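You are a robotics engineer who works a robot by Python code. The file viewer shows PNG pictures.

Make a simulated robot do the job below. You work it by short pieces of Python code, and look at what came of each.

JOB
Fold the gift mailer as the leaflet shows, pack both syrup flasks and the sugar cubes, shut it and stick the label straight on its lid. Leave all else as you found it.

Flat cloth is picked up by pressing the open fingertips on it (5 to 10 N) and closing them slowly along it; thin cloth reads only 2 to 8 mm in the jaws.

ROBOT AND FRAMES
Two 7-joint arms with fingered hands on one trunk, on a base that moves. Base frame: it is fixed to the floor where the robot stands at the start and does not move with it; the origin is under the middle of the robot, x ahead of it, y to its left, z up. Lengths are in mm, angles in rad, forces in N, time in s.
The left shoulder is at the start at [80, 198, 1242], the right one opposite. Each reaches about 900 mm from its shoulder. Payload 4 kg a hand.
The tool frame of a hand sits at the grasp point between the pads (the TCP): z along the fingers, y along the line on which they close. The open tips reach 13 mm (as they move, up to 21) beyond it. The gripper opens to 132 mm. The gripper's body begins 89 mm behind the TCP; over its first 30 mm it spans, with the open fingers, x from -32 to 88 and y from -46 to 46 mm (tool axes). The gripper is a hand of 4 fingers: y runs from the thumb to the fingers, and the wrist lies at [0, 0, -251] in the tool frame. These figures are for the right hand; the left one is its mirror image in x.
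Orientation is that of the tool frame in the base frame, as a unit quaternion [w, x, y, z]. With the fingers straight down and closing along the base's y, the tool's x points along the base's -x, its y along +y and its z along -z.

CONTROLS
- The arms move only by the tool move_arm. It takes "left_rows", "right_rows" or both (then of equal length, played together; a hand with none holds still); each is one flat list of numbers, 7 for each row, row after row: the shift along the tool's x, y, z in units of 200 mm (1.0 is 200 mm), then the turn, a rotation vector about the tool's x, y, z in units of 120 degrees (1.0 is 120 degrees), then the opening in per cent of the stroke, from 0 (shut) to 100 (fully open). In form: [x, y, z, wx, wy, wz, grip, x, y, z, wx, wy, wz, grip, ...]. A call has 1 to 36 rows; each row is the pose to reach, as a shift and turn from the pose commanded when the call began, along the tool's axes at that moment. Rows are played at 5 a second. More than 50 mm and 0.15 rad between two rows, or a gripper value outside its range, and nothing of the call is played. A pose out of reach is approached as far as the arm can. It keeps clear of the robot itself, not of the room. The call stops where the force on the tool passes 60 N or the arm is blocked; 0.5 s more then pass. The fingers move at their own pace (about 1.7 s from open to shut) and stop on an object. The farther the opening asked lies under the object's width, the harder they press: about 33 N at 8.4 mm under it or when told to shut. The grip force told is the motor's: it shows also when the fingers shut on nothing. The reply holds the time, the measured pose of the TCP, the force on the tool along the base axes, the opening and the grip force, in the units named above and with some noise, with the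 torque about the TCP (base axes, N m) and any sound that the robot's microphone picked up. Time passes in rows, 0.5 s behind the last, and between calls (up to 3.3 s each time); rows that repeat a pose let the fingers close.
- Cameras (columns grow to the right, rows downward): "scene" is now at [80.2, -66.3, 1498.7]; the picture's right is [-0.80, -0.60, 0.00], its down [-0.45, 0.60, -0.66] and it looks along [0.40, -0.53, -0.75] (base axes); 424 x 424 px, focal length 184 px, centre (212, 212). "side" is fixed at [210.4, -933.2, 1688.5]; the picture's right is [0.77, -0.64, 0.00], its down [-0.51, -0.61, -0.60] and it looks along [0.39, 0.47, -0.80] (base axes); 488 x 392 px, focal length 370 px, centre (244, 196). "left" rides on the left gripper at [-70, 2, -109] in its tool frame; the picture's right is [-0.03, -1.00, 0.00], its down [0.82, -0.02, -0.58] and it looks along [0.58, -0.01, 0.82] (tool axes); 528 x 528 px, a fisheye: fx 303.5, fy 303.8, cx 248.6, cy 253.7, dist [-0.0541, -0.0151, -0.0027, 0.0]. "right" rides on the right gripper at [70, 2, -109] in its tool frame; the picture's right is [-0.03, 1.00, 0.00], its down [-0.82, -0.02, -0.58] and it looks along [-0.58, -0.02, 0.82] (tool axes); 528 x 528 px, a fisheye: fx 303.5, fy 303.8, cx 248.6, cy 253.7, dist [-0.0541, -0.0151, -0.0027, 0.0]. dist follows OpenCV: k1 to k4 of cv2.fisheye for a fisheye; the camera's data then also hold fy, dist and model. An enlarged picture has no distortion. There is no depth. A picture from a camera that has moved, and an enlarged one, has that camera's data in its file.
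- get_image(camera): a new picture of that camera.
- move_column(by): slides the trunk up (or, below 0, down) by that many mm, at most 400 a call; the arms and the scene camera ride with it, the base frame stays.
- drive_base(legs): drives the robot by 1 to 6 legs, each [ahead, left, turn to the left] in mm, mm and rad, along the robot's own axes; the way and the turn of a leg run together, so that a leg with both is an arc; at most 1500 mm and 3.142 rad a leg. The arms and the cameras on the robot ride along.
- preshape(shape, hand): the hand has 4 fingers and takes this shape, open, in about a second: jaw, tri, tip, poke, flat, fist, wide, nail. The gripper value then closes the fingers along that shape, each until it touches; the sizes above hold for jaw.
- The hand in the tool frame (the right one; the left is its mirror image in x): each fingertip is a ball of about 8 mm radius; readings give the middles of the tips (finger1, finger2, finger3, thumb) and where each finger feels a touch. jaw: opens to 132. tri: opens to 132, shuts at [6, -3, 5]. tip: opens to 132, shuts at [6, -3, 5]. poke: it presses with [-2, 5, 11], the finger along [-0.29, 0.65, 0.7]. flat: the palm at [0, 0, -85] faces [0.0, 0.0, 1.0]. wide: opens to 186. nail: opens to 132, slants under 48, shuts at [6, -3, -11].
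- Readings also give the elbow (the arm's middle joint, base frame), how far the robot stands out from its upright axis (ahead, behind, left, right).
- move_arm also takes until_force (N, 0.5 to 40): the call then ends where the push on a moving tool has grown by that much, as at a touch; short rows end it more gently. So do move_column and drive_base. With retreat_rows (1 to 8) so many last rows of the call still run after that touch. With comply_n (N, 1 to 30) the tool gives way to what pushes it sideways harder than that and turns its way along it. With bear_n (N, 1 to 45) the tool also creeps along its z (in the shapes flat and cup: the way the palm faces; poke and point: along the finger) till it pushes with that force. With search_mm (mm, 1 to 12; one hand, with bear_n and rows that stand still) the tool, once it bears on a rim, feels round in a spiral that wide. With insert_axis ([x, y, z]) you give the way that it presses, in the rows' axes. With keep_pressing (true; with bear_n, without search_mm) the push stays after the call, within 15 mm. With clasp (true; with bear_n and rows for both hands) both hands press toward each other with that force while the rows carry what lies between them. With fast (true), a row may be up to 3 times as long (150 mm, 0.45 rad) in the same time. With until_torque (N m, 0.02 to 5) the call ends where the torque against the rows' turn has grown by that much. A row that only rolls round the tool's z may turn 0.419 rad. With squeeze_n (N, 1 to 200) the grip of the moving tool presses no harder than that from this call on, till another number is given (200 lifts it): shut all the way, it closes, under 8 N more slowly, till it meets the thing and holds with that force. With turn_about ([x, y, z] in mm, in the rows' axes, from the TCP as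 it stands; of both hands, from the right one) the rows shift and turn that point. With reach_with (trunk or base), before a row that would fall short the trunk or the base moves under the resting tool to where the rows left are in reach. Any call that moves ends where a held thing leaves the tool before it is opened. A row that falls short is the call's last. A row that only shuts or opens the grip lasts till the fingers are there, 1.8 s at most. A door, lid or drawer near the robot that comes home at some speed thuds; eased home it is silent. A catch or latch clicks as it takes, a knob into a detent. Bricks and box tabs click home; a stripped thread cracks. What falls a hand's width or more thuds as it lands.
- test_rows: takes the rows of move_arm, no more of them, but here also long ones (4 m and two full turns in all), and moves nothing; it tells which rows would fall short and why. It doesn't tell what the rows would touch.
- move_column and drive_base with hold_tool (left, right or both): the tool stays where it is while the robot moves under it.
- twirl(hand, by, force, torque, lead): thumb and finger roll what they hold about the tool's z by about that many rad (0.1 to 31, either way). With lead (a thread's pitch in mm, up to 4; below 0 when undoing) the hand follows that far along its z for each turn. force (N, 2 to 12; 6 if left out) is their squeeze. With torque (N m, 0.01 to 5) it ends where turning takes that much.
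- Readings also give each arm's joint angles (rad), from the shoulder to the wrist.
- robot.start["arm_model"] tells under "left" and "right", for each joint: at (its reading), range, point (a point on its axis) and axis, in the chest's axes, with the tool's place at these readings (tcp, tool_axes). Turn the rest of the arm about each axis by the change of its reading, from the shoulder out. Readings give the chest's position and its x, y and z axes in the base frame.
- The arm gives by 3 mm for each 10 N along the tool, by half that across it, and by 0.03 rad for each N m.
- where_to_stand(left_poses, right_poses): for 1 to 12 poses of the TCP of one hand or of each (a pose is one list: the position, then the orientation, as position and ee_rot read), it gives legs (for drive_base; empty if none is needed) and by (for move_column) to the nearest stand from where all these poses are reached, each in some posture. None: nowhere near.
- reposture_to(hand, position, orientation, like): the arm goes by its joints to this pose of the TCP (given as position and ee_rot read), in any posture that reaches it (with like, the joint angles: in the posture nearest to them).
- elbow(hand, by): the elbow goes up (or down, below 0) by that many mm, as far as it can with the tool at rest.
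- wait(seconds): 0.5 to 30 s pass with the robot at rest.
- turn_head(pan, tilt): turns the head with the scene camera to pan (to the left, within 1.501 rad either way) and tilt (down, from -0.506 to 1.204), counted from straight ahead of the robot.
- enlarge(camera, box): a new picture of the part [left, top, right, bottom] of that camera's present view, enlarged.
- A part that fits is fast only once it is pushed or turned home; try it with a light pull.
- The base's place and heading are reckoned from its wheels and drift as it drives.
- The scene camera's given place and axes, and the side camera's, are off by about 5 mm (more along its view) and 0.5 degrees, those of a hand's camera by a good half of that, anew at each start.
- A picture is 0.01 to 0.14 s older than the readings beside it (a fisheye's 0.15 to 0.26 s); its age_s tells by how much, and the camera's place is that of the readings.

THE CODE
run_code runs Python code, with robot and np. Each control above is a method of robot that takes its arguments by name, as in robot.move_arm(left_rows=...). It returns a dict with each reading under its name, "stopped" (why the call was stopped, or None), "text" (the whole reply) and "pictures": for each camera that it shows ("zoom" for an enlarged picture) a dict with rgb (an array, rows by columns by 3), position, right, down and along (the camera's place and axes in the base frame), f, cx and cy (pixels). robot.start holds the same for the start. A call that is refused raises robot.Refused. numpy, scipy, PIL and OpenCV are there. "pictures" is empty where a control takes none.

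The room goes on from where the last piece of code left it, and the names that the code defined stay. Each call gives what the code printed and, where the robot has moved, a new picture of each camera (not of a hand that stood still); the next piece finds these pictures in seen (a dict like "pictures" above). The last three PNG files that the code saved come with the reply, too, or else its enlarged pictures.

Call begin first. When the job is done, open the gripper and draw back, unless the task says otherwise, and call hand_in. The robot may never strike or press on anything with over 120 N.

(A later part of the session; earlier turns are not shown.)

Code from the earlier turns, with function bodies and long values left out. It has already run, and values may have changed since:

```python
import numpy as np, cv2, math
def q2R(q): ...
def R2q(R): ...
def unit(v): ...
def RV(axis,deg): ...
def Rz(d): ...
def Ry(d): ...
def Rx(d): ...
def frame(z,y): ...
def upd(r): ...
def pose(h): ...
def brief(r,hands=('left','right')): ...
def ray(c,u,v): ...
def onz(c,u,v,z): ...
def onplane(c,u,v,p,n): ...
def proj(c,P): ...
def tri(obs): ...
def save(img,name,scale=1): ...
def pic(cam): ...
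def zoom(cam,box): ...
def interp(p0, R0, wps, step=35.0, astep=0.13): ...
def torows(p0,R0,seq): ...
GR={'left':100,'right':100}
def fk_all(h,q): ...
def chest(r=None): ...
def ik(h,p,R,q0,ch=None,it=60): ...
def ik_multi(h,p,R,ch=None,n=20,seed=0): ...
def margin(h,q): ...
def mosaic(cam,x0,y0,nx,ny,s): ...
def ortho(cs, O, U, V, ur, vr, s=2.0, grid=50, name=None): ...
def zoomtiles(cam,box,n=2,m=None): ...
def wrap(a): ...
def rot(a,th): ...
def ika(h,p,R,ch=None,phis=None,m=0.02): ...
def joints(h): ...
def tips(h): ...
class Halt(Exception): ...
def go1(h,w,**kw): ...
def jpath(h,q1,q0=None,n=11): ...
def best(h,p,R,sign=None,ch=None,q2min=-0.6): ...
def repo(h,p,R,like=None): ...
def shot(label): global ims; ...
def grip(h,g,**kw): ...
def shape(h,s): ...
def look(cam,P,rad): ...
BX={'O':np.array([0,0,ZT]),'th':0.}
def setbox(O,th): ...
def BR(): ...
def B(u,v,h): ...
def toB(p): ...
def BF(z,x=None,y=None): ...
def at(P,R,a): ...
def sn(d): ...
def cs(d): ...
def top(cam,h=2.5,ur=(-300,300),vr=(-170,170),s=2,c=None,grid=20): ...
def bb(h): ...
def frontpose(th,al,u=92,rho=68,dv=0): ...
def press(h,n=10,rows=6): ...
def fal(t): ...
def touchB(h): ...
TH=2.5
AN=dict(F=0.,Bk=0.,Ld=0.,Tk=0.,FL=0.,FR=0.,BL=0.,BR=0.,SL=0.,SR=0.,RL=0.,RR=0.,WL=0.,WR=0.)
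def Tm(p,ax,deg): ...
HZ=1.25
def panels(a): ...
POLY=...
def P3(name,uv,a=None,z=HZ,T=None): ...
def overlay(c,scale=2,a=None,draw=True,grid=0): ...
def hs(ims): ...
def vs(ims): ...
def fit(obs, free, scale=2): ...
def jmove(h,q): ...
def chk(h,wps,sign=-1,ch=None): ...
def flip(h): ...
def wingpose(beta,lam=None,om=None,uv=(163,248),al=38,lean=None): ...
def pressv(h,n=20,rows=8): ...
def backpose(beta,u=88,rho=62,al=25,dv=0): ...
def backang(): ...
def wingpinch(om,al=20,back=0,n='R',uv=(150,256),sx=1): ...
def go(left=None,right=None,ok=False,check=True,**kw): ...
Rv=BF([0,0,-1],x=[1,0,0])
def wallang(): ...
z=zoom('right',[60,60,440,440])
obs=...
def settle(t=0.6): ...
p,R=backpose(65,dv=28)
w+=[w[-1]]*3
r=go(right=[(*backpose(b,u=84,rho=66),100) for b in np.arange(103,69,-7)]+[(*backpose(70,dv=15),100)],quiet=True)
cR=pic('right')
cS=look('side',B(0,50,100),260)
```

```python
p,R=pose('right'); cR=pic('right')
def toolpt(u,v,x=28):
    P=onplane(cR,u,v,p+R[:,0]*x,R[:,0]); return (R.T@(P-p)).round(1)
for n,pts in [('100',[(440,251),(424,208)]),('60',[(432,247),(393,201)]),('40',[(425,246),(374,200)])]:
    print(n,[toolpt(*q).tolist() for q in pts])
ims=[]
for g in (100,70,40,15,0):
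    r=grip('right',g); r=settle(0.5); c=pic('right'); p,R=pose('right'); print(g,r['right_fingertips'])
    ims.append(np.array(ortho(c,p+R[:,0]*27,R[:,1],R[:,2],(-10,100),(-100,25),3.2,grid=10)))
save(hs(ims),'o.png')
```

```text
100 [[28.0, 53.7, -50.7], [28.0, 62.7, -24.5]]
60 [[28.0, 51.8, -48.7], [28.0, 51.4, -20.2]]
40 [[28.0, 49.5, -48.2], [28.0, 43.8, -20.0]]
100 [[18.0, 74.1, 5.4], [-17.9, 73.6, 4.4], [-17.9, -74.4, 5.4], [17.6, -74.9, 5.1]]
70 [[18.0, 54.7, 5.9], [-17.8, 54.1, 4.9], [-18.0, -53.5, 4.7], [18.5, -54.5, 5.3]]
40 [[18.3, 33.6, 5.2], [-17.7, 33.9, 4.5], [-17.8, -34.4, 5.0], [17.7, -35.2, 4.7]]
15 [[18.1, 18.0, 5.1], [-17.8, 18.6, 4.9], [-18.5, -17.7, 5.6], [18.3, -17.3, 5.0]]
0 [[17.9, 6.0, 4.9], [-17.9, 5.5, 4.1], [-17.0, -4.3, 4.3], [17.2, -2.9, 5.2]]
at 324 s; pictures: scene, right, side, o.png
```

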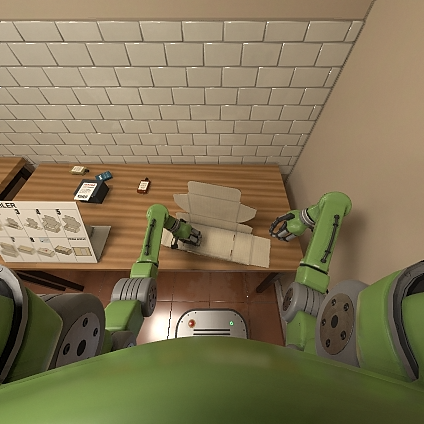

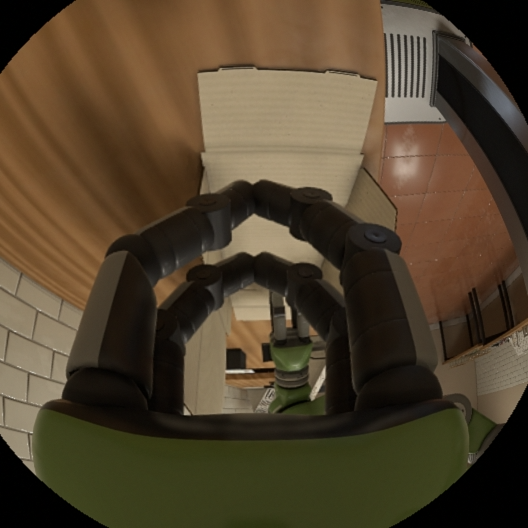

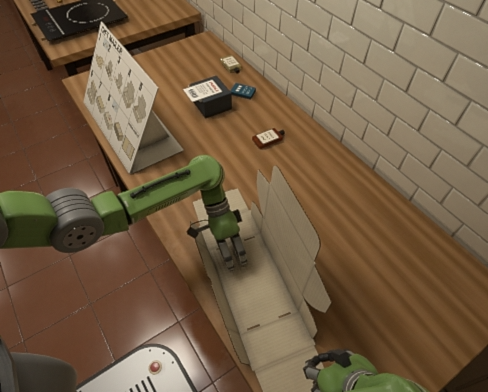

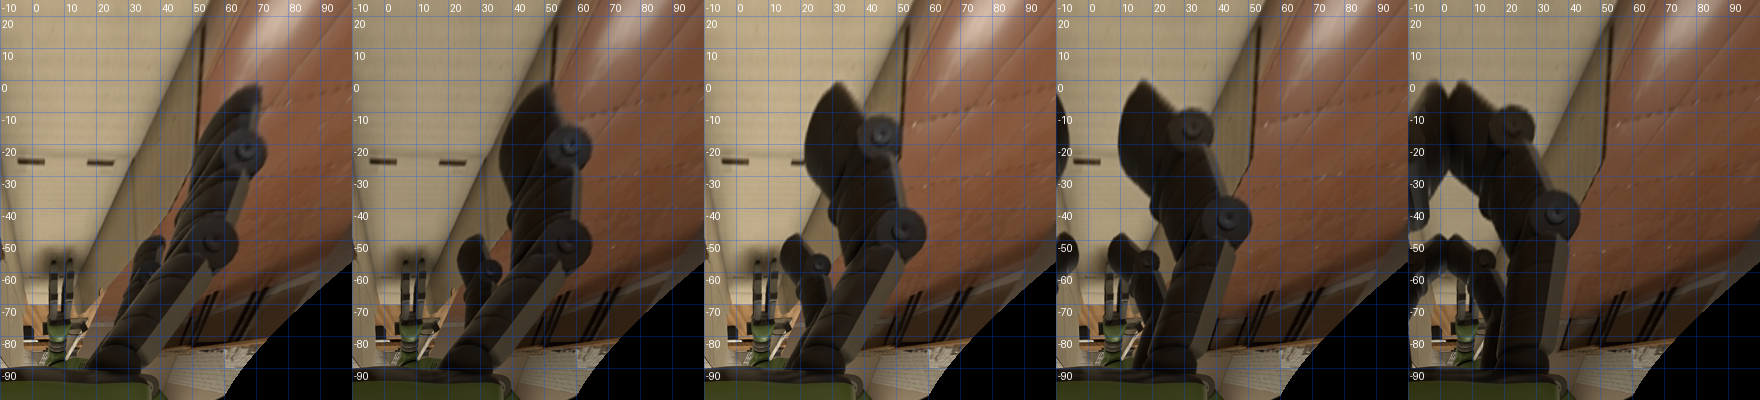

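```python
cl=r'''
JG=[0,15,40,70,100]; JM=np.array([(36,-42),(43.5,-44),(52,-47),(57.5,-51),(57,-51)]); JD=np.array([(22.5,-15),(32.5,-15),(45,-17),(58,-21),(66.5,-22)]); JT=np.array([(7,5),(18,5),(34,5),(54.3,5),(74,5)])
def tipy(g): return float(np.interp(g,JG,JT[:,0]))
def g_of(y): return float(np.interp(y,JT[:,0],JG))
def hand(h,p,R,g):
    I=lambda A:np.array([np.interp(g,JG,A[:,0]),np.interp(g,JG,A[:,1])]); b=np.array([27,-89.]); m,d,t=I(JM),I(JD),I(JT)
    sp=[]; nm=[]; sx=1 if h=='right' else -1
    for x in (18,-18):
        for s in (1,-1):
            for a,c,n,name,rr in ((b,m,5,'prox',9.5),(m,d,4,'mid',9),(d,t,4,'dist',8.3)):
                for k in range(n):
                    q=a+(c-a)*k/n; sp.append((x,s*q[0],q[1],rr)); nm.append(name+('+' if s>0 else '-'))
            sp.append((x,s*t[0],t[1],8)); nm.append('tip'+('+' if s>0 else '-'))
    for z in (-103,-120,-137):
        for x in (-18,0,18):
            for y in (-32,-16,0,16,32): sp.append((x,y,z,14)); nm.append('body')
    for z,rr in ((-160,33),(-185,36),(-215,44),(-251,58)): sp.append((0,0,z,rr)); nm.append('wrist')
    for x,z,rr in ((40,-122,10),(55,-118,10),(75,-112,17),(-43,-125,14),(-43,-145,14)): sp.append((sx*x,0,z,rr)); nm.append('cam' if x>0 else 'box')
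    sp=np.array(sp,float); return p+sp[:,:3]@R.T,sp[:,3],nm
def polydist(pts,poly):
    poly=np.array(poly,float); A=poly; Bq=np.roll(poly,-1,0); d=Bq-A
    t=np.clip(((pts[:,None,:]-A)*d).sum(-1)/(d*d).sum(-1),0,1); e=np.linalg.norm(pts[:,None,:]-(A+t[...,None]*d),axis=-1).min(1)
    x,y=pts[:,0:1],pts[:,1:2]
    with np.errstate(all='ignore'): ins=(((A[:,1]>y)!=(Bq[:,1]>y))&(x<d[:,0]*(y-A[:,1])/d[:,1]+A[:,0])).sum(1)%2==1
    return np.where(ins,0,e)
def clear(h,p,R,g,a=None,lim=8,other=None,skip=()):
    P,rr,nm=hand(h,np.array(p,float),R,g); Q=toB(P); T=panels(a or AN); out=[]
    for k,poly in POLY.items():
        if k in skip: continue
        L=(Q-T[k][:3,3])@T[k][:3,:3]; d=np.hypot(polydist(L[:,:2],poly),L[:,2]-HZ)-rr-HZ; i=d.argmin()
        if d[i]<lim: out.append('%s:%s %.0f(%s)'%(k,nm[i],d[i],'in' if L[i,2]>HZ else 'out'))
    d=Q[:,2]-rr; i=d.argmin()
    if d[i]<lim: out.append('table:%s %.0f'%(nm[i],d[i]))
    if other is not None:
        P2,r2,n2=hand(*other); D=np.linalg.norm(P[:,None]-P2[None],axis=-1)-rr[:,None]-r2[None]; i,j=np.unravel_index(D.argmin(),D.shape)
        if D[i,j]<25: out.append('hand:%s-%s %.0f'%(nm[i],n2[j],D[i,j]))
    return ' '.join(out)
def cur(h): return (h,*pose(h),GR[h])
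'''
open('cl.py','w').write(cl); exec(cl)
AN.update(Bk=88.5,F=70.5)
RH2=BF([sn(28),0,-cs(28)],x=[0,1,0]); PH2=B(-45,12,15)
print('hold',clear('left',PH2,RH2,0,dict(AN,F=118)))
for t in (55,70,90,118):
    print(t,clear('right',*frontpose(t,fal(t),u=85,rho=66),40,dict(AN,F=max(t,70.5)),other=('left',PH2,RH2,0)))
chk('right',[frontpose(t,fal(t),u=85,rho=66) for t in (55,90,118)])
```

```text
hold base:tip- -3(in) table:tip- -1
55 
70 F:tip+ 1(out)
90 F:tip+ 0(out)
118 F:tip+ 1(out)
(array([-0.61, -0.38,  0.4 ,  1.86,  0.56, -2.14, -1.61]), 0.7)
(array([-0.4 , -0.26,  0.62,  1.52,  0.92, -2.41, -1.59]), 0.45)
(array([-0.35, -0.26,  0.79,  1.28,  0.83, -2.29, -1.73]), 0.58)
at 324 s; pictures: none, as the robot has not moved
```

```python
def hold(h,P,R,n=22,via=None):
    w=(via or [])+[(P+[0,0,12],R,0)]
    go1(h,w,quiet=True)
    r=upd(robot.move_arm(**{h+'_rows':torows(*pose(h),interp(*pose(h),[(P+[0,0,-6],R,0)],step=3))},until_force=2))
    return pressv(h,n,7)
p,R=pose('left')
hold('left',PH2,RH2,22,via=[(p+[0,0,18],R,0)])
kw=dict(u=85,rho=66)
p,R=frontpose(58,fal(58),**kw)
go(right=[(B(200,-60,160),Rv,40),(p+[0,0,70],R,40),(p,R,40)],quiet=True)
w=[(*frontpose(t,fal(t),**kw),40) for t in np.linspace(64,116,9)]; w+=[w[-1]]*4
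r=go(right=w); bb('right')
r=upd(robot.wait(seconds=8))
t=toB(tips('right'))[:2].mean(0); print('angle',90+np.degrees(np.arctan2(t[1]+76.5,t[2]-1.25)+np.arcsin(9.3/np.hypot(t[1]+76.5,t[2]-1.25))))
go(right=[(*frontpose(t,0,**kw),40) for t in np.linspace(110,72,5)],quiet=True)
p,R=pose('right')
go(right=[(p+[0,0,60],Rv,40),(B(120,0,130),Rv,30)],quiet=True); settle()
AN.update(F=88.5)
z=zoom('right',[60,60,440,440]); save(overlay(z,2.6),'o2.png')
```

```text
left B [-43.16  11.28  13.5 ] tips [[-32.4, -6.3, 10.7], [-35.2, 30.1, 11.3], [-45.2, 29.1, 10.2], [-43.1, -6.3, 11.1]] F [ 0.04 -5.34 21.8 ] q [-0.06 -0.01  0.76  0.71  1.09 -1.87 -1.17]
t=334.5 stopped=None
 right p=[ 435.6 -707.6  872. ] z=[-0.  0. -1.] y=[-0.95  0.31  0.  ] F=[-4.1  0.9 -0.5] T=[ 0.01  0.02 -0.03] w=52.4 g=0.0
  > left_mean force: [-3.8, 0.44, 20.48]
  > right_mean force: [-2.94, 0.34, -0.56]
  > right_touch: [[17.2, 27.5, 8.1], [-18.4, 27.4, 7.7], -, -]
  > right joints allow a turn about the tool's z of: [4.887, -1.396]
  > stops so far: 1
right B [ 84.2  -23.59  72.  ] tips [[102.8, -57.4, 67.0], [66.3, -57.5, 67.7], [66.7, 10.7, 66.9], [102.5, 10.8, 66.6]] F [ 0.4  -4.18 -0.5 ] q [-0.36 -0.37  1.03  1.11  0.8  -2.22 -1.76]
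angle 113.70854461523062
at 346 s; pictures: scene, right, left, side, o2.png
```

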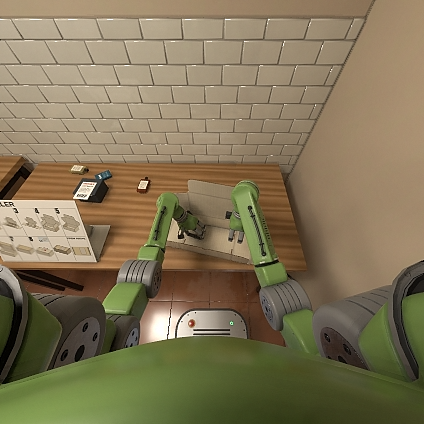

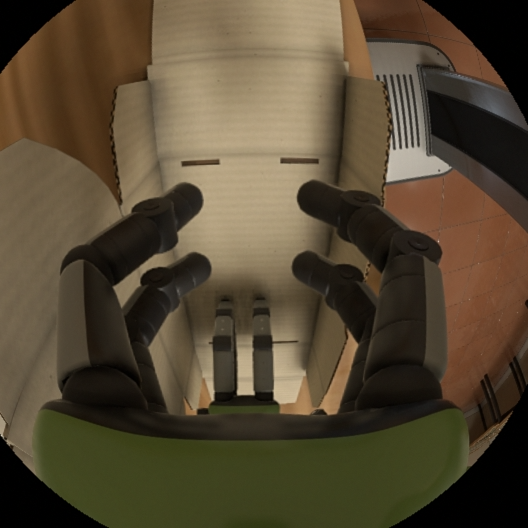

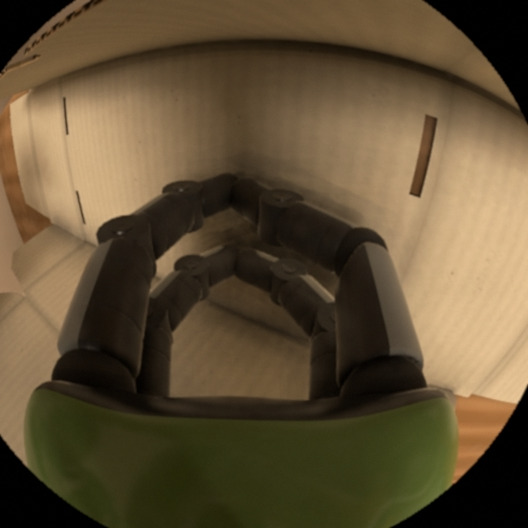

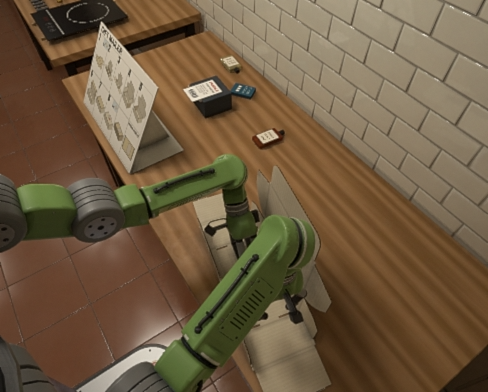

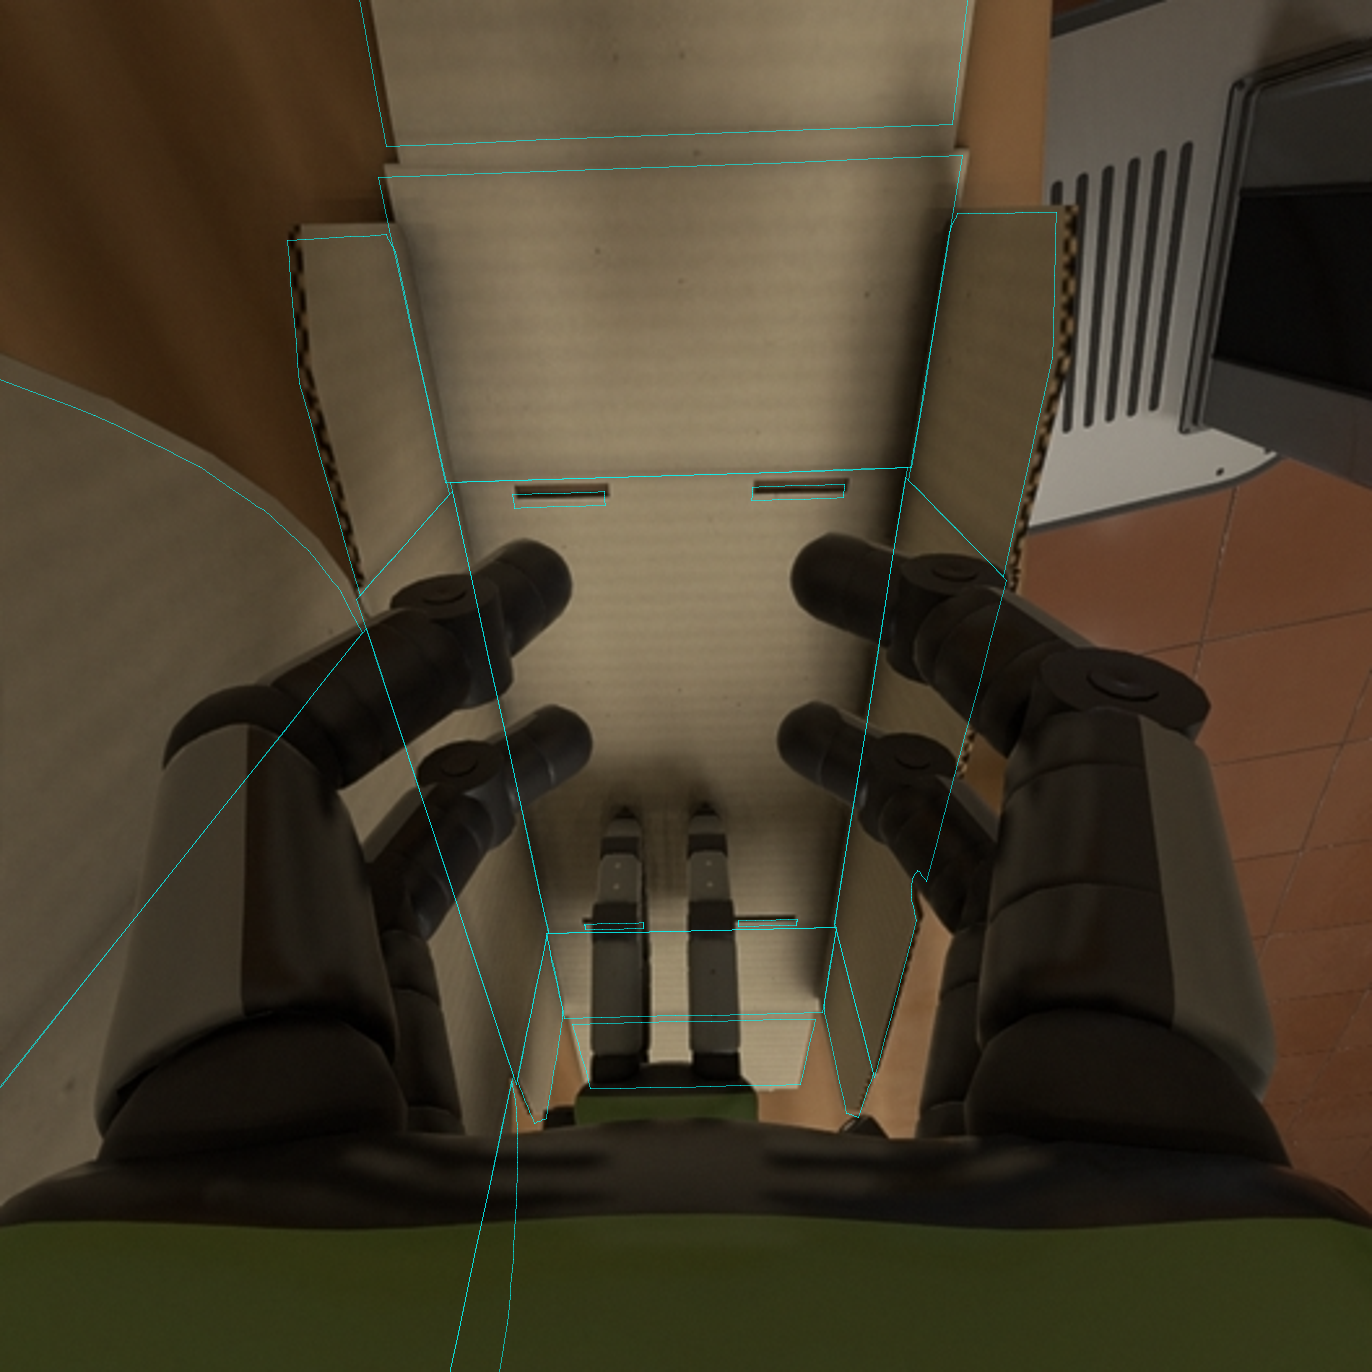

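```python
obs=[(z,561,492,'base',(114.3,40.5),TH),(z,800,486,'base',(114.3,-40.5),TH),(z,766,919,'base',(-114.3,-40.5),TH),
(z,384,165,'SR',(202.5,78),TH),(z,968,150,'SR',(202.5,-78),TH),
(z,295,226,'BR',(190,139.5)),(z,1070,206,'FR',(190,-139.5)),(z,305,370,'BR',(165.5,152.5)),(z,1066,355,'FR',(165.5,-152.5))]
fit(obs,['u','v','th','F','Bk'],2.6)
def earpose(name,e,d=45,h=46,al=20,off=0,g=100):
    # name FR,BR,FL,BL ; e ear angle; the open hand pushes with the backs of one finger pair
    s=1 if name[1]=='R' else -1; t=1 if name[0]=='B' else -1
    dirn=np.array([s*cs(e),-t*sn(e),0]); nout=np.array([s*sn(e),t*cs(e),0])
    P=np.array([s*118,t*77.5,h])+dirn*d+nout*(9.5+off)
    z=np.array([-s*sn(al),0,-cs(al)])
    # pusher pair is +y (right hand: camera toward the robot when the ear is at 90)
    y=-nout; R=BF(z,y=y)
    return at(B(*P),R,[0,tipy(g),5]),R
for name in ('BR','FR'):
    for e in (0,20,40,60,90,120):
        p,R=earpose(name,e); q=best('right',p,R,-1)
        print(name,e,clear('right',p,R,100,dict(AN,**{name:e}),other=cur('left')),q)
```

```text
fit {'u': 2.0, 'v': 0.1, 'th': -0.5, 'F': -0.9, 'Bk': 0.6} res [0.4 0.7 1.  1.  0.9 0.2 0.3 0.2 0.8] O [ 483.36 -636.6   800.  ] th -18.38 {'F': 87.6, 'Bk': 89.1, 'WR': -3.0}
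BR 0 BR:tip+ 0(out) [ 0.15  0.26  0.55  0.8   0.97 -1.92 -2.43]
BR 20 BR:tip+ 0(out) [ 0.19  0.27  0.32  1.09  1.03 -2.03 -2.06]
BR 40 BR:tip+ 0(out) table:tip- 2 [ 0.22  0.12  0.45  1.11  1.04 -2.05 -1.74]
BR 60 BR:tip+ 0(out) table:tip- -8 [ 0.24 -0.04  0.57  1.15  1.04 -2.06 -1.4 ]
BR 90 BR:tip+ 0(out) RR:dist- -8(in) table:tip- -13 [ 0.21 -0.27  0.71  1.24  1.03 -2.04 -0.83]
BR 120 BR:tip+ 0(out) SR:tip- 3(in) RR:tip- -8(out) table:tip- -8 [ 0.1  -0.29  0.52  1.52  1.06 -2.09 -0.13]
FR 0 FR:tip+ -1(out) [-0.01 -0.74  0.44  2.05  1.02 -2.03  0.97]
FR 20 FR:tip+ -1(out) [ 0.13 -0.67  0.41  2.01  1.07 -2.1   0.55]
FR 40 FR:tip+ -1(out) table:tip- 2 [ 0.21 -0.6   0.43  1.92  1.1  -2.14  0.16]
FR 60 FR:tip+ -0(out) table:tip- -8 [ 0.24 -0.51  0.45  1.8   1.11 -2.16 -0.21]
FR 90 FR:tip+ 0(out) RR:dist- -8(in) table:tip- -13 [ 0.2  -0.36  0.47  1.64  1.09 -2.14 -0.74]
FR 120 FR:tip+ 1(out) SR:tip- 3(in) RR:tip- -8(out) table:tip- -8 [ 0.11 -0.25  0.5   1.5   1.06 -2.09 -1.23]
at 346 s; pictures: none, as the robot has not moved
```

```python
def earpose(name,e,d=46,h=50,al=10,off=0,g=100,rmin=40):
    s=1 if name[1]=='R' else -1; t=1 if name[0]=='B' else -1
    dirn=np.array([s*cs(e),-t*sn(e),0]); nout=np.array([s*sn(e),t*cs(e),0]); r=max(e,rmin)
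    R=BF([-s*sn(al),0,-cs(al)],y=[-s*sn(r),-t*cs(r),0])
    ex=abs((BR().T@R[:,0])@nout)*18
    P=np.array([s*118,t*77.5,h])+dirn*d+nout*(9.5+off+ex)
    return at(B(*P),R,[0,tipy(g),5]),R
for name,rm in (('BR',20),('FR',45)):
    for e,off in ((0,12),(0,0),(20,0),(30,0),(40,0),(50,0),(60,0),(75,0),(90,0),(120,0)):
        p,R=earpose(name,e,off=off,rmin=rm); q=best('right',p,R,-1)
        print(name,e,clear('right',p,R,100,dict(AN,**{name:e}),other=cur('left'),lim=12),q)
```

```text
BR 0  [ 0.12  0.33  0.53  0.74  0.8  -1.93 -2.05]
BR 0 BR:tip+ 1(out) [ 0.11  0.34  0.37  0.97  0.85 -2.03 -1.98]
BR 20 BR:tip+ 0(out) WR:mid+ 4(out) [ 0.11  0.17  0.59  0.92  0.85 -2.03 -1.98]
BR 30 BR:tip+ 0(out) WR:mid+ 1(out) [ 0.12  0.21  0.36  1.17  0.91 -2.14 -1.75]
BR 40 BR:tip+ 0(out) WR:prox+ 0(out) [ 0.14  0.11  0.47  1.17  0.92 -2.14 -1.58]
BR 50 BR:tip+ 0(out) WR:body -2(out) [ 0.14  0.02  0.56  1.17  0.92 -2.14 -1.41]
BR 60 BR:tip+ 0(out) WR:body -2(in) [ 0.14 -0.07  0.63  1.18  0.92 -2.14 -1.24]
BR 75 BR:tip+ 0(out) WR:body 6(in) [ 0.13 -0.19  0.72  1.22  0.92 -2.14 -0.96]
BR 90 BR:tip+ 0(out) [ 0.1  -0.15  0.48  1.49  0.98 -2.24 -0.59]
BR 120 BR:tip+ 0(out) [-0.01 -0.29  0.58  1.53  0.96 -2.21  0.03]
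FR 0 FR:tip+ 11(out) [ 0.03 -0.54  0.06  2.3   0.97 -2.22  0.25]
FR 0 FR:tip+ -1(out) [ 0.05 -0.58  0.21  2.19  0.97 -2.23  0.24]
FR 20 FR:tip+ -1(out) [ 0.08 -0.61  0.37  2.05  0.98 -2.24  0.22]
FR 30 FR:tip+ -1(out) [ 0.08 -0.61  0.44  1.98  0.98 -2.24  0.22]
FR 40 FR:tip+ -0(out) [ 0.07 -0.6   0.49  1.93  0.97 -2.23  0.23]
FR 50 FR:tip+ -0(out) [ 0.07 -0.58  0.52  1.87  0.97 -2.23  0.14]
FR 60 FR:tip+ -0(out) [ 0.09 -0.54  0.55  1.81  0.98 -2.24 -0.05]
FR 75 FR:tip+ -0(out) [ 0.09 -0.47  0.57  1.72  0.98 -2.24 -0.32]
FR 90 FR:tip+ 0(out) [ 0.07 -0.4   0.58  1.63  0.97 -2.23 -0.57]
FR 120 FR:tip+ 1(out) [-0.01 -0.25  0.56  1.51  0.96 -2.21 -1.04]
at 346 s; pictures: none, as the robot has not moved
```

```python
def epose(name,e,off=0,al=12):
    return earpose(name,e,d=46,h=51,al=al,off=off,rmin=min(e+(35 if name[0]=='B' else 45),90))
for name in ('BR',):
    for e,off in ((0,12),(0,0),(20,0),(30,0),(40,0),(50,0),(60,0),(75,0),(90,0),(120,0)):
        p,R=epose(name,e,off); q=best('right',p,R,-1)
        print(name,e,clear('right',p,R,100,dict(AN,**{name:e}),other=cur('left'),lim=12),q)
```

```text
BR 0  [ 0.16  0.3   0.54  0.77  0.84 -1.94 -1.83]
BR 0 BR:tip+ 1(out) [ 0.16  0.31  0.37  0.99  0.89 -2.04 -1.77]
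BR 20 BR:tip+ 1(out) [ 0.2   0.08  0.64  0.97  0.9  -2.05 -1.45]
BR 30 BR:tip+ 0(out) [ 0.22  0.08  0.45  1.22  0.96 -2.16 -1.21]
BR 40 BR:tip+ 0(out) [ 0.22 -0.04  0.56  1.22  0.97 -2.16 -1.04]
BR 50 BR:tip+ 0(out) [ 0.22 -0.15  0.66  1.24  0.97 -2.16 -0.86]
BR 60 BR:tip+ 0(out) [ 0.2  -0.22  0.71  1.26  0.96 -2.16 -0.76]
BR 75 BR:tip+ 0(out) RR:tip- 10(in) [ 0.17 -0.27  0.74  1.28  0.95 -2.14 -0.73]
BR 90 BR:tip+ 0(out) RR:tip- 10(in) [ 0.12 -0.28  0.75  1.28  0.94 -2.13 -0.69]
BR 120 BR:tip+ 0(out) [ 0.01 -0.28  0.54  1.56  0.99 -2.2   0.01]
at 346 s; pictures: none, as the robot has not moved
```

```python
def pathclear(h,wps,a=None,lim=6,g0=None,other=None):
    seq=interp(*pose(h),wps,step=15); 
    for i,(p,R,g) in enumerate(seq):
        s=clear(h,p,R,g,a,lim=lim,other=other)
        if s: print(i,toB(p).round(0),s)
def fold_ear(h,name,e0,e1,hold=7):
    w=[(*epose(name,e),100) for e in np.linspace(e0,e1,int(abs(e1-e0)/7)+2)]; w+=[w[-1]]*2
    r=go1(h,w); bb(h)
    r=upd(robot.wait(seconds=hold))
    go1(h,[(*epose(name,e),100) for e in np.linspace(e1,90,5)]+[(*epose(name,90,off=25),100)],quiet=True)
p,R=epose('BR',0,15)
w=[(B(290,0,140),Rv,100),(B(300,90,120),R,100),(B(290,175,80),R,100),(p,R,100)]
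go(right=[(B(220,0,130),Rv,30)],quiet=True)
pathclear('right',w)
go(right=w,quiet=True)
fold_ear('right','BR',0,119); settle()
AN['BR']=93
cR=pic('right'); cS=look('side',B(100,0,50),150); cH=look('scene',B(100,0,50),150)
save(hs([overlay(cR,1.6),overlay(cH,2)]),'o.png')
```

```text
t=355.3 stopped=None
 right p=[ 425.7 -793.6  841.2] z=[ 0.07  0.2  -0.98] y=[0.74 0.65 0.19] F=[-0.1 -1.5  1. ] T=[ 0.02 -0.02 -0.1 ] w=131.0 g=0.0
  > left_mean force: [-2.81, 1.32, 22.8]
  > right_mean force: [-0.71, -1.33, -0.17]
  > right_touch: [-, [-21.9, 79.9, 10.9], -, -]
  > right joints allow a turn about the tool's z of: [3.316, -2.967]
  > stops so far: 1
right B [167.17  -5.22  41.2 ] tips [[95.1, 16.1, 51.8], [111.4, 47.1, 48.5], [238.3, -26.0, 21.0], [221.0, -57.5, 24.5]] F [1.46 0.38 1.  ] q [ 0.01 -0.65  1.29  0.95  0.8  -1.86 -0.24]
at 365 s; pictures: scene, right, side, o.png
```

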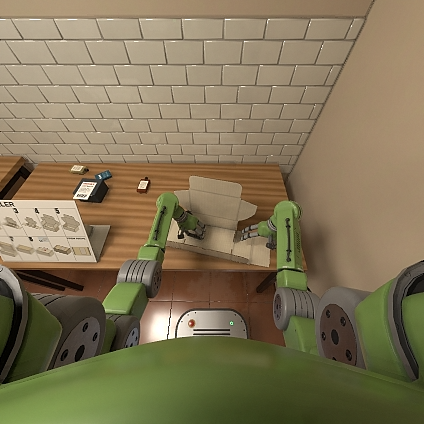

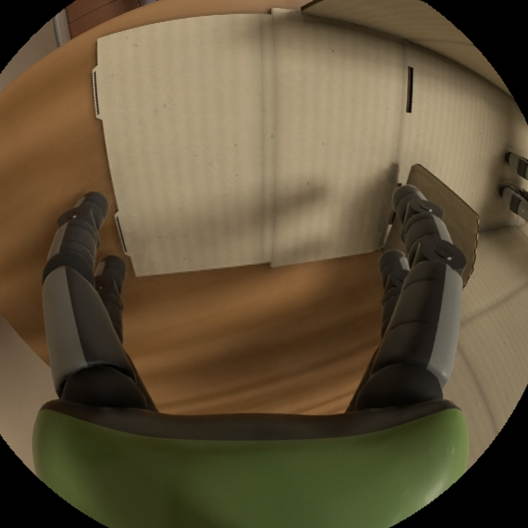

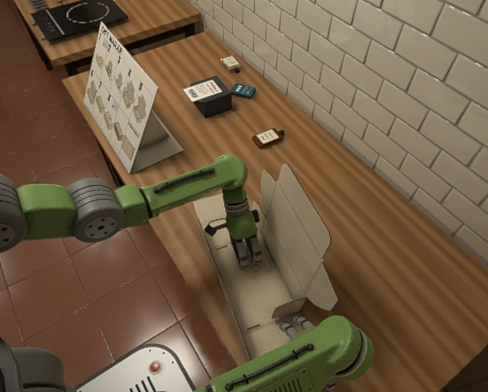

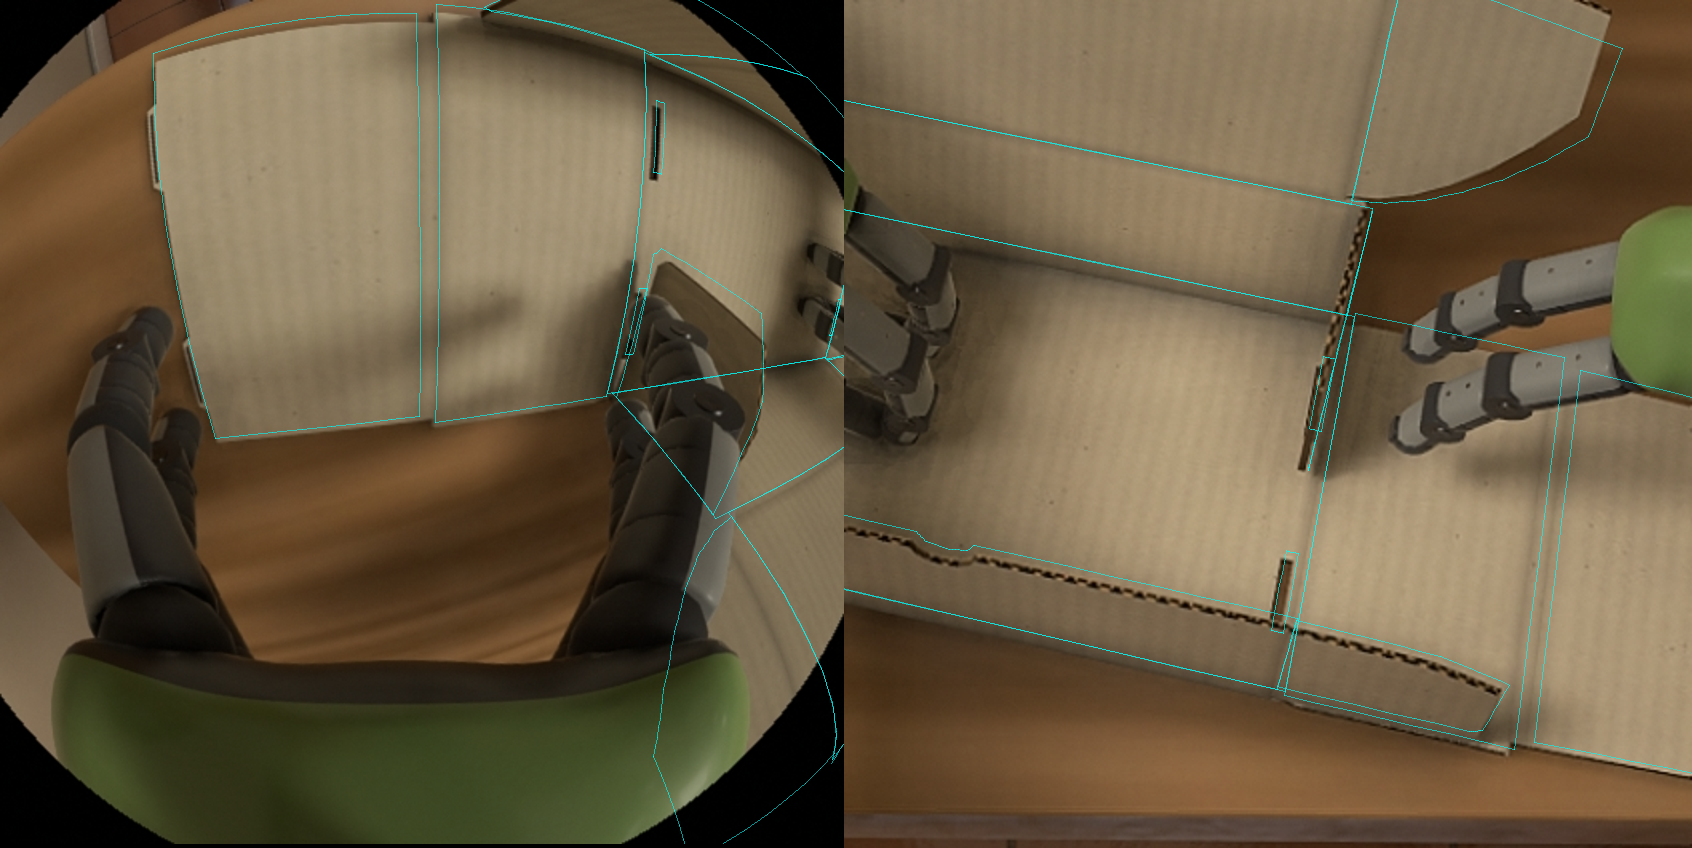

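```python
AN.update(BR=94,Bk=85)
p,R=epose('FR',0,14); p1,R1=pose('right')
w=[(p1+[0,0,70],R1,100),(p+[0,0,70],R,100),(p,R,100)]
pathclear('right',w)
go(right=w,test=True)
go(right=[(*epose('FR',e),100) for e in (0,30,60,90,120)],test=True)
```

```text
every row is in reach
right fingertips at the last pose, as now bent (base frame): [[316.0, -741.0, 853.0], [332.0, -773.0, 848.0], [200.0, -835.0, 827.0], [184.0, -803.0, 832.0]]
every row is in reach
right fingertips at the last pose, as now bent (base frame): [[403.0, -728.0, 849.0], [438.0, -721.0, 852.0], [469.0, -863.0, 826.0], [434.0, -870.0, 822.0]]
at 365 s; pictures: scene, side
```

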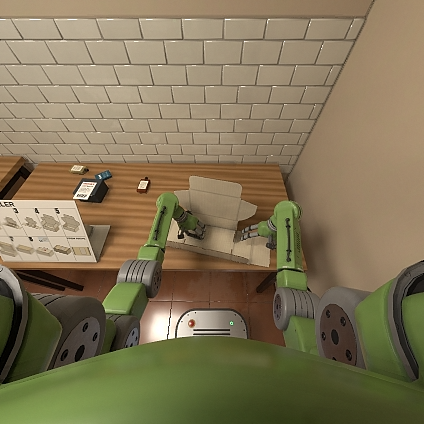

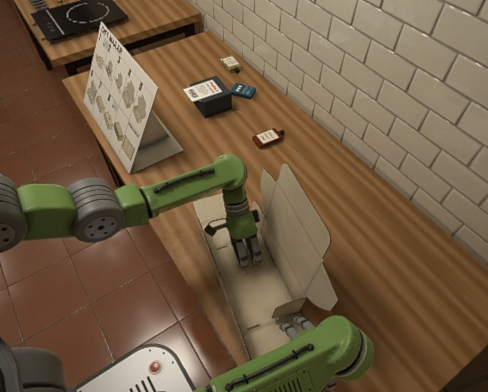

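```python
def epose(name,e,off=0):
    if name[0]=='F': al,h=5,34
    else: al,h=np.interp(e,[60,100],[12,5]),np.interp(e,[60,100],[51,36])
    return earpose(name,e,d=np.interp(e,[80,119],[43,48]),h=h,al=al,off=off,rmin=min(e+(35 if name[0]=='B' else 45),90))
p,R=epose('FR',0,14)
w=[(p1+[0,0,70],R1,100),(p+[0,0,85],R,100),(p,R,100)]
pathclear('right',w)
go(right=w,quiet=True)
fold_ear('right','FR',0,119)
p,R=pose('right')
go(right=[(p+BR()@[30,0,70],R,100),(B(190,0,130),Rv,60)],quiet=True); settle()
AN['FR']=94
z=zoom('right',[60,60,440,440]); save(overlay(z,2.6),'o2.png')
```

```text
t=366.5 stopped=stopped in row 4 (right hand): the arm was blocked (arm near the robot's body); the commanded pose is now the measured one
 right p=[ 442.7 -861.   898.1] z=[ 0.06  0.19 -0.98] y=[0.31 0.93 0.2 ] F=[-1.1 -1.  -0.7] T=[ 0.01 -0.03 -0.02] w=131.2 g=0.0
  > right joints allow a turn about the tool's z of: [3.84, -2.618]
  > stops so far: 2
  > stopped in row 4 (right hand): the arm was blocked (arm near the robot's body); the commanded pose is now the measured one
Traceback (most recent call last):
  File "code67", line 9, in <module>
    go(right=w,quiet=True)
    ~~^^^^^^^^^^^^^^^^^^^^
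Halt: move fell short
at 366 s; pictures: scene, right, side
```

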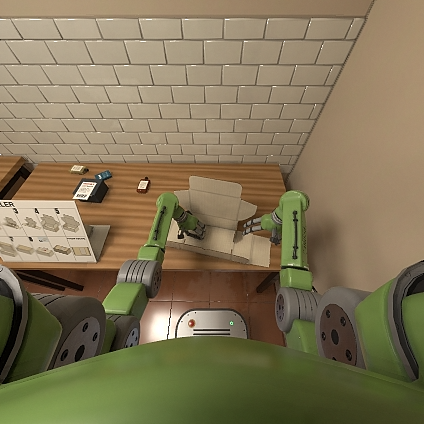

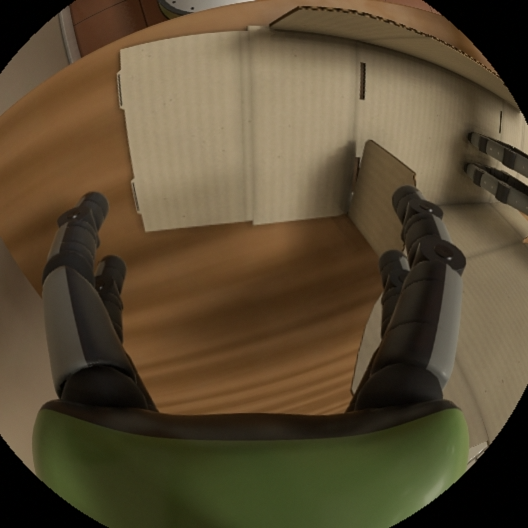

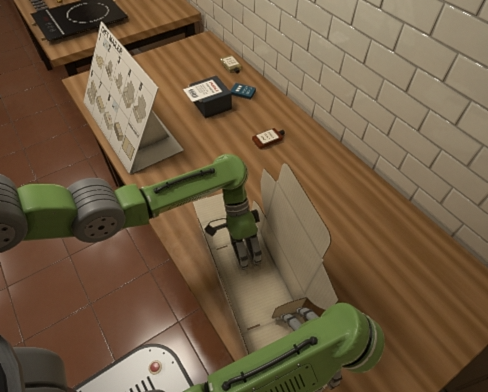

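```python
p,R=pose('left'); go(left=[(p+[0,0,22],R,0)],quiet=True)
r=upd(robot.drive_base(legs=[[-75,0,0],[0,138,0],[0,0,-0.23]],hold_tool='both')); brief(r); print(r['robot x, y, heading'],r['chest position']); bb('left'); bb('right')
settle()
cR=pic('right'); cS=look('side',B(0,0,50),220)
save(hs([overlay(cR,1.6),overlay(cS,2)]),'o.png')
```

```text
t=374.6 stopped=None
 left p=[ 504.9 -595.   825.8] z=[-0.15 -0.45 -0.88] y=[-0.27 -0.84  0.47] F=[ 1.2 -0.6  0.8] T=[-0.03 -0.03  0.  ] w=0.1 g=20.7
 right p=[ 442.9 -860.9  897.4] z=[ 0.06  0.19 -0.98] y=[0.31 0.93 0.2 ] F=[ 0.3 -0.1 -0.5] T=[-0.01  0.    0.02] w=131.2 g=0.0
  > stops so far: 2
[-50.4, -458.4, -0.315] [-45.6, -461.8, 1364.4]
left B [-46.27   7.33  25.8 ] tips [[-35.4, -10.2, 23.1], [-37.8, 25.9, 23.0], [-48.5, 25.8, 23.2], [-46.0, -10.3, 23.6]] F [0.19 1.33 0.8 ] q [-0.07  0.22  0.67  0.55  1.02 -1.71 -1.04]
right B [225.62  32.32  97.4 ] tips [[152.4, 14.7, 107.2], [152.4, 50.2, 107.6], [297.6, 50.8, 78.0], [297.9, 14.7, 77.9]] F [ 0.    0.32 -0.5 ] q [ 0.15  0.25  0.9   0.47  0.87 -2.03 -1.03]
at 375 s; pictures: scene, left, side, o.png
```

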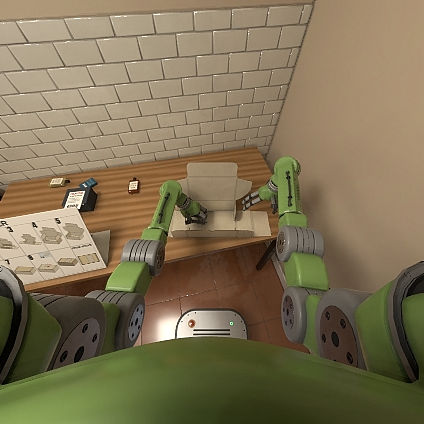

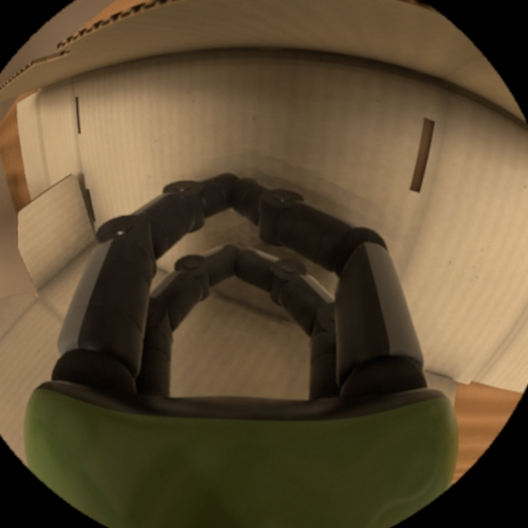

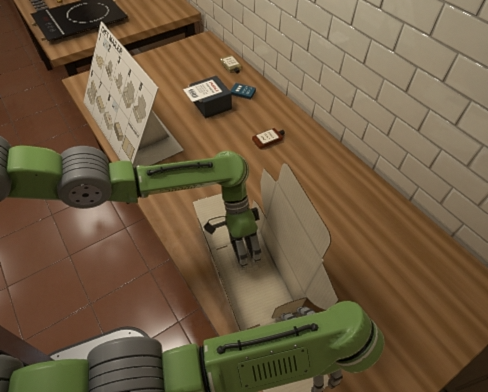

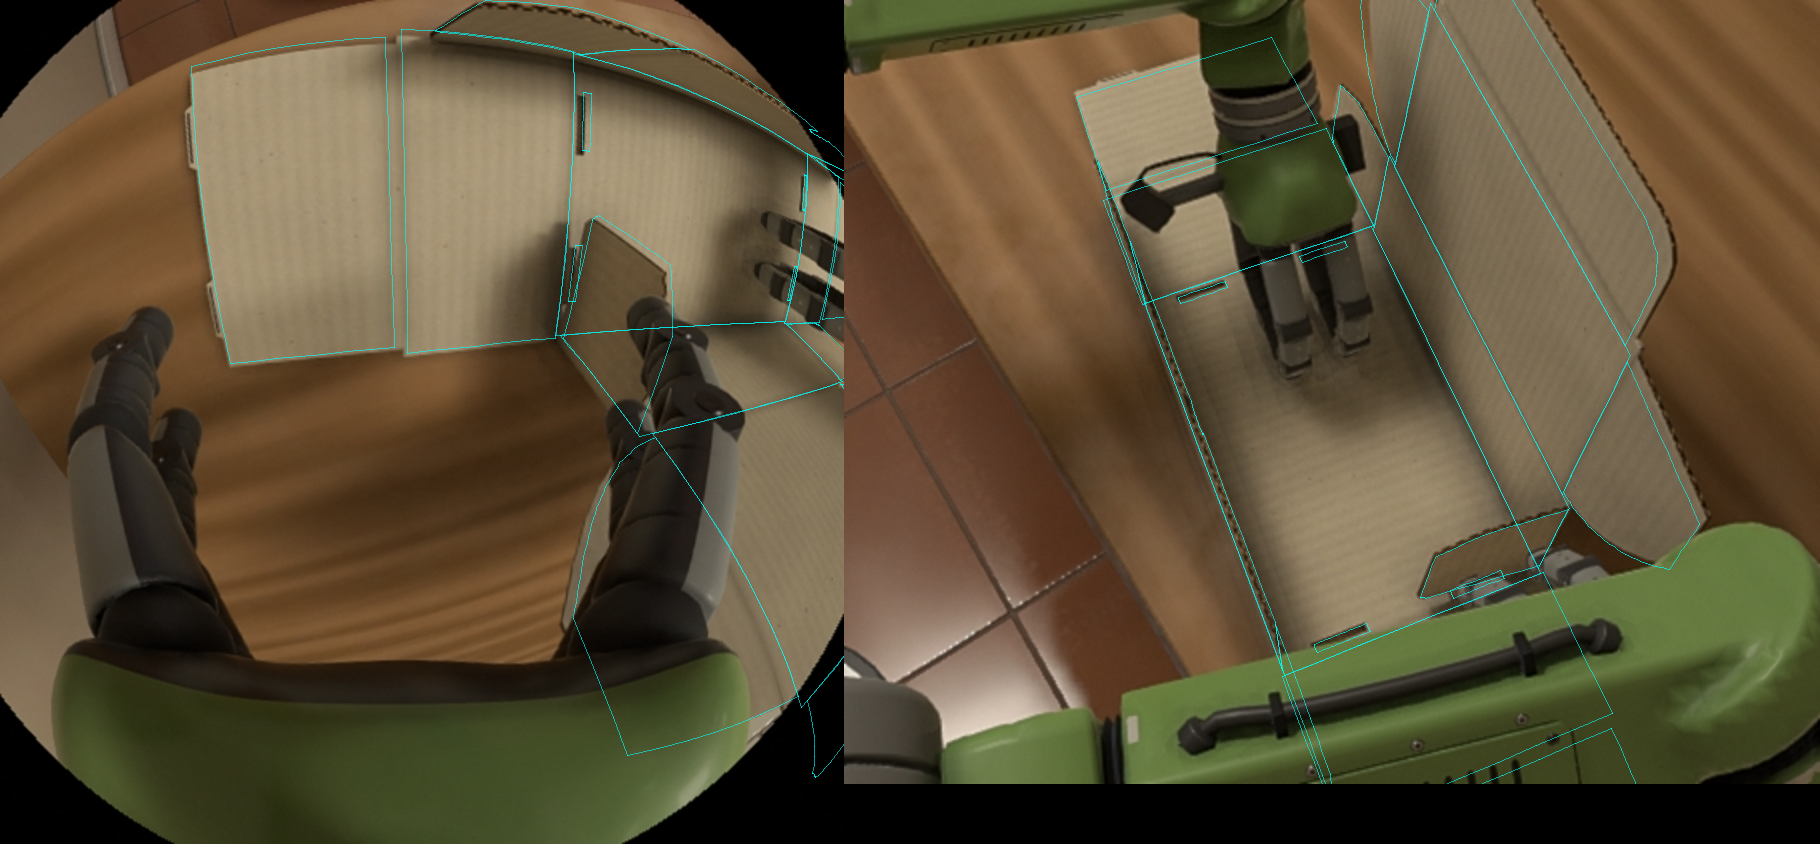

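```python
setbox(B(1,1,0),BX['th']); AN.update(Bk=84,BR=93)
RH2=BF([sn(28),0,-cs(28)],x=[0,1,0])
hold('left',B(-45,8,15),RH2,22)
p1,R1=pose('right'); p,R=epose('FR',0,14)
w=[(p1+[0,0,20],R1,100),(p+[0,0,85],R,100),(p,R,100)]
pathclear('right',w)
go(right=w,quiet=True,step=25)
fold_ear('right','FR',0,119)
p,R=pose('right')
go(right=[(p+BR()@[30,0,70],R,100),(B(190,0,130),Rv,60)],quiet=True); settle()
AN['FR']=94
z=zoom('right',[60,60,440,440]); save(overlay(z,2.6),'o2.png')
```

```text
left B [-43.82  10.53  13.9 ] tips [[-33.1, -7.1, 11.2], [-35.1, 29.0, 11.4], [-44.4, 28.2, 11.5], [-43.8, -7.1, 11.5]] F [-0.42 -8.57 22.7 ] q [-0.07  0.3   0.58  0.51  1.   -1.65 -1.11]
t=388.3 stopped=None
 right p=[ 435.9 -799.8  833.1] z=[ 0.03  0.09 -1.  ] y=[-0.18  0.98  0.08] F=[-0.7 -0.5  0.5] T=[ 0.02  0.02 -0.04] w=131.1 g=0.1
  > left_mean force: [-6.68, 3.14, 23.1]
  > right_mean force: [0.42, -0.63, 0.16]
  > right_touch: [-, [-19.7, 81.1, 6.0], -, -]
  > right joints allow a turn about the tool's z of: [4.538, -1.571]
  > stops so far: 2
right B [168.84   5.42  33.1 ] tips [[112.5, -45.4, 33.1], [96.5, -14.6, 35.0], [224.5, 57.4, 23.5], [242.1, 25.9, 21.8]] F [ 0.7  -0.51  0.5 ] q [-0.01  0.14  0.85  0.53  0.67 -1.83 -1.49]
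at 401 s; pictures: scene, right, left, side, o2.png
```

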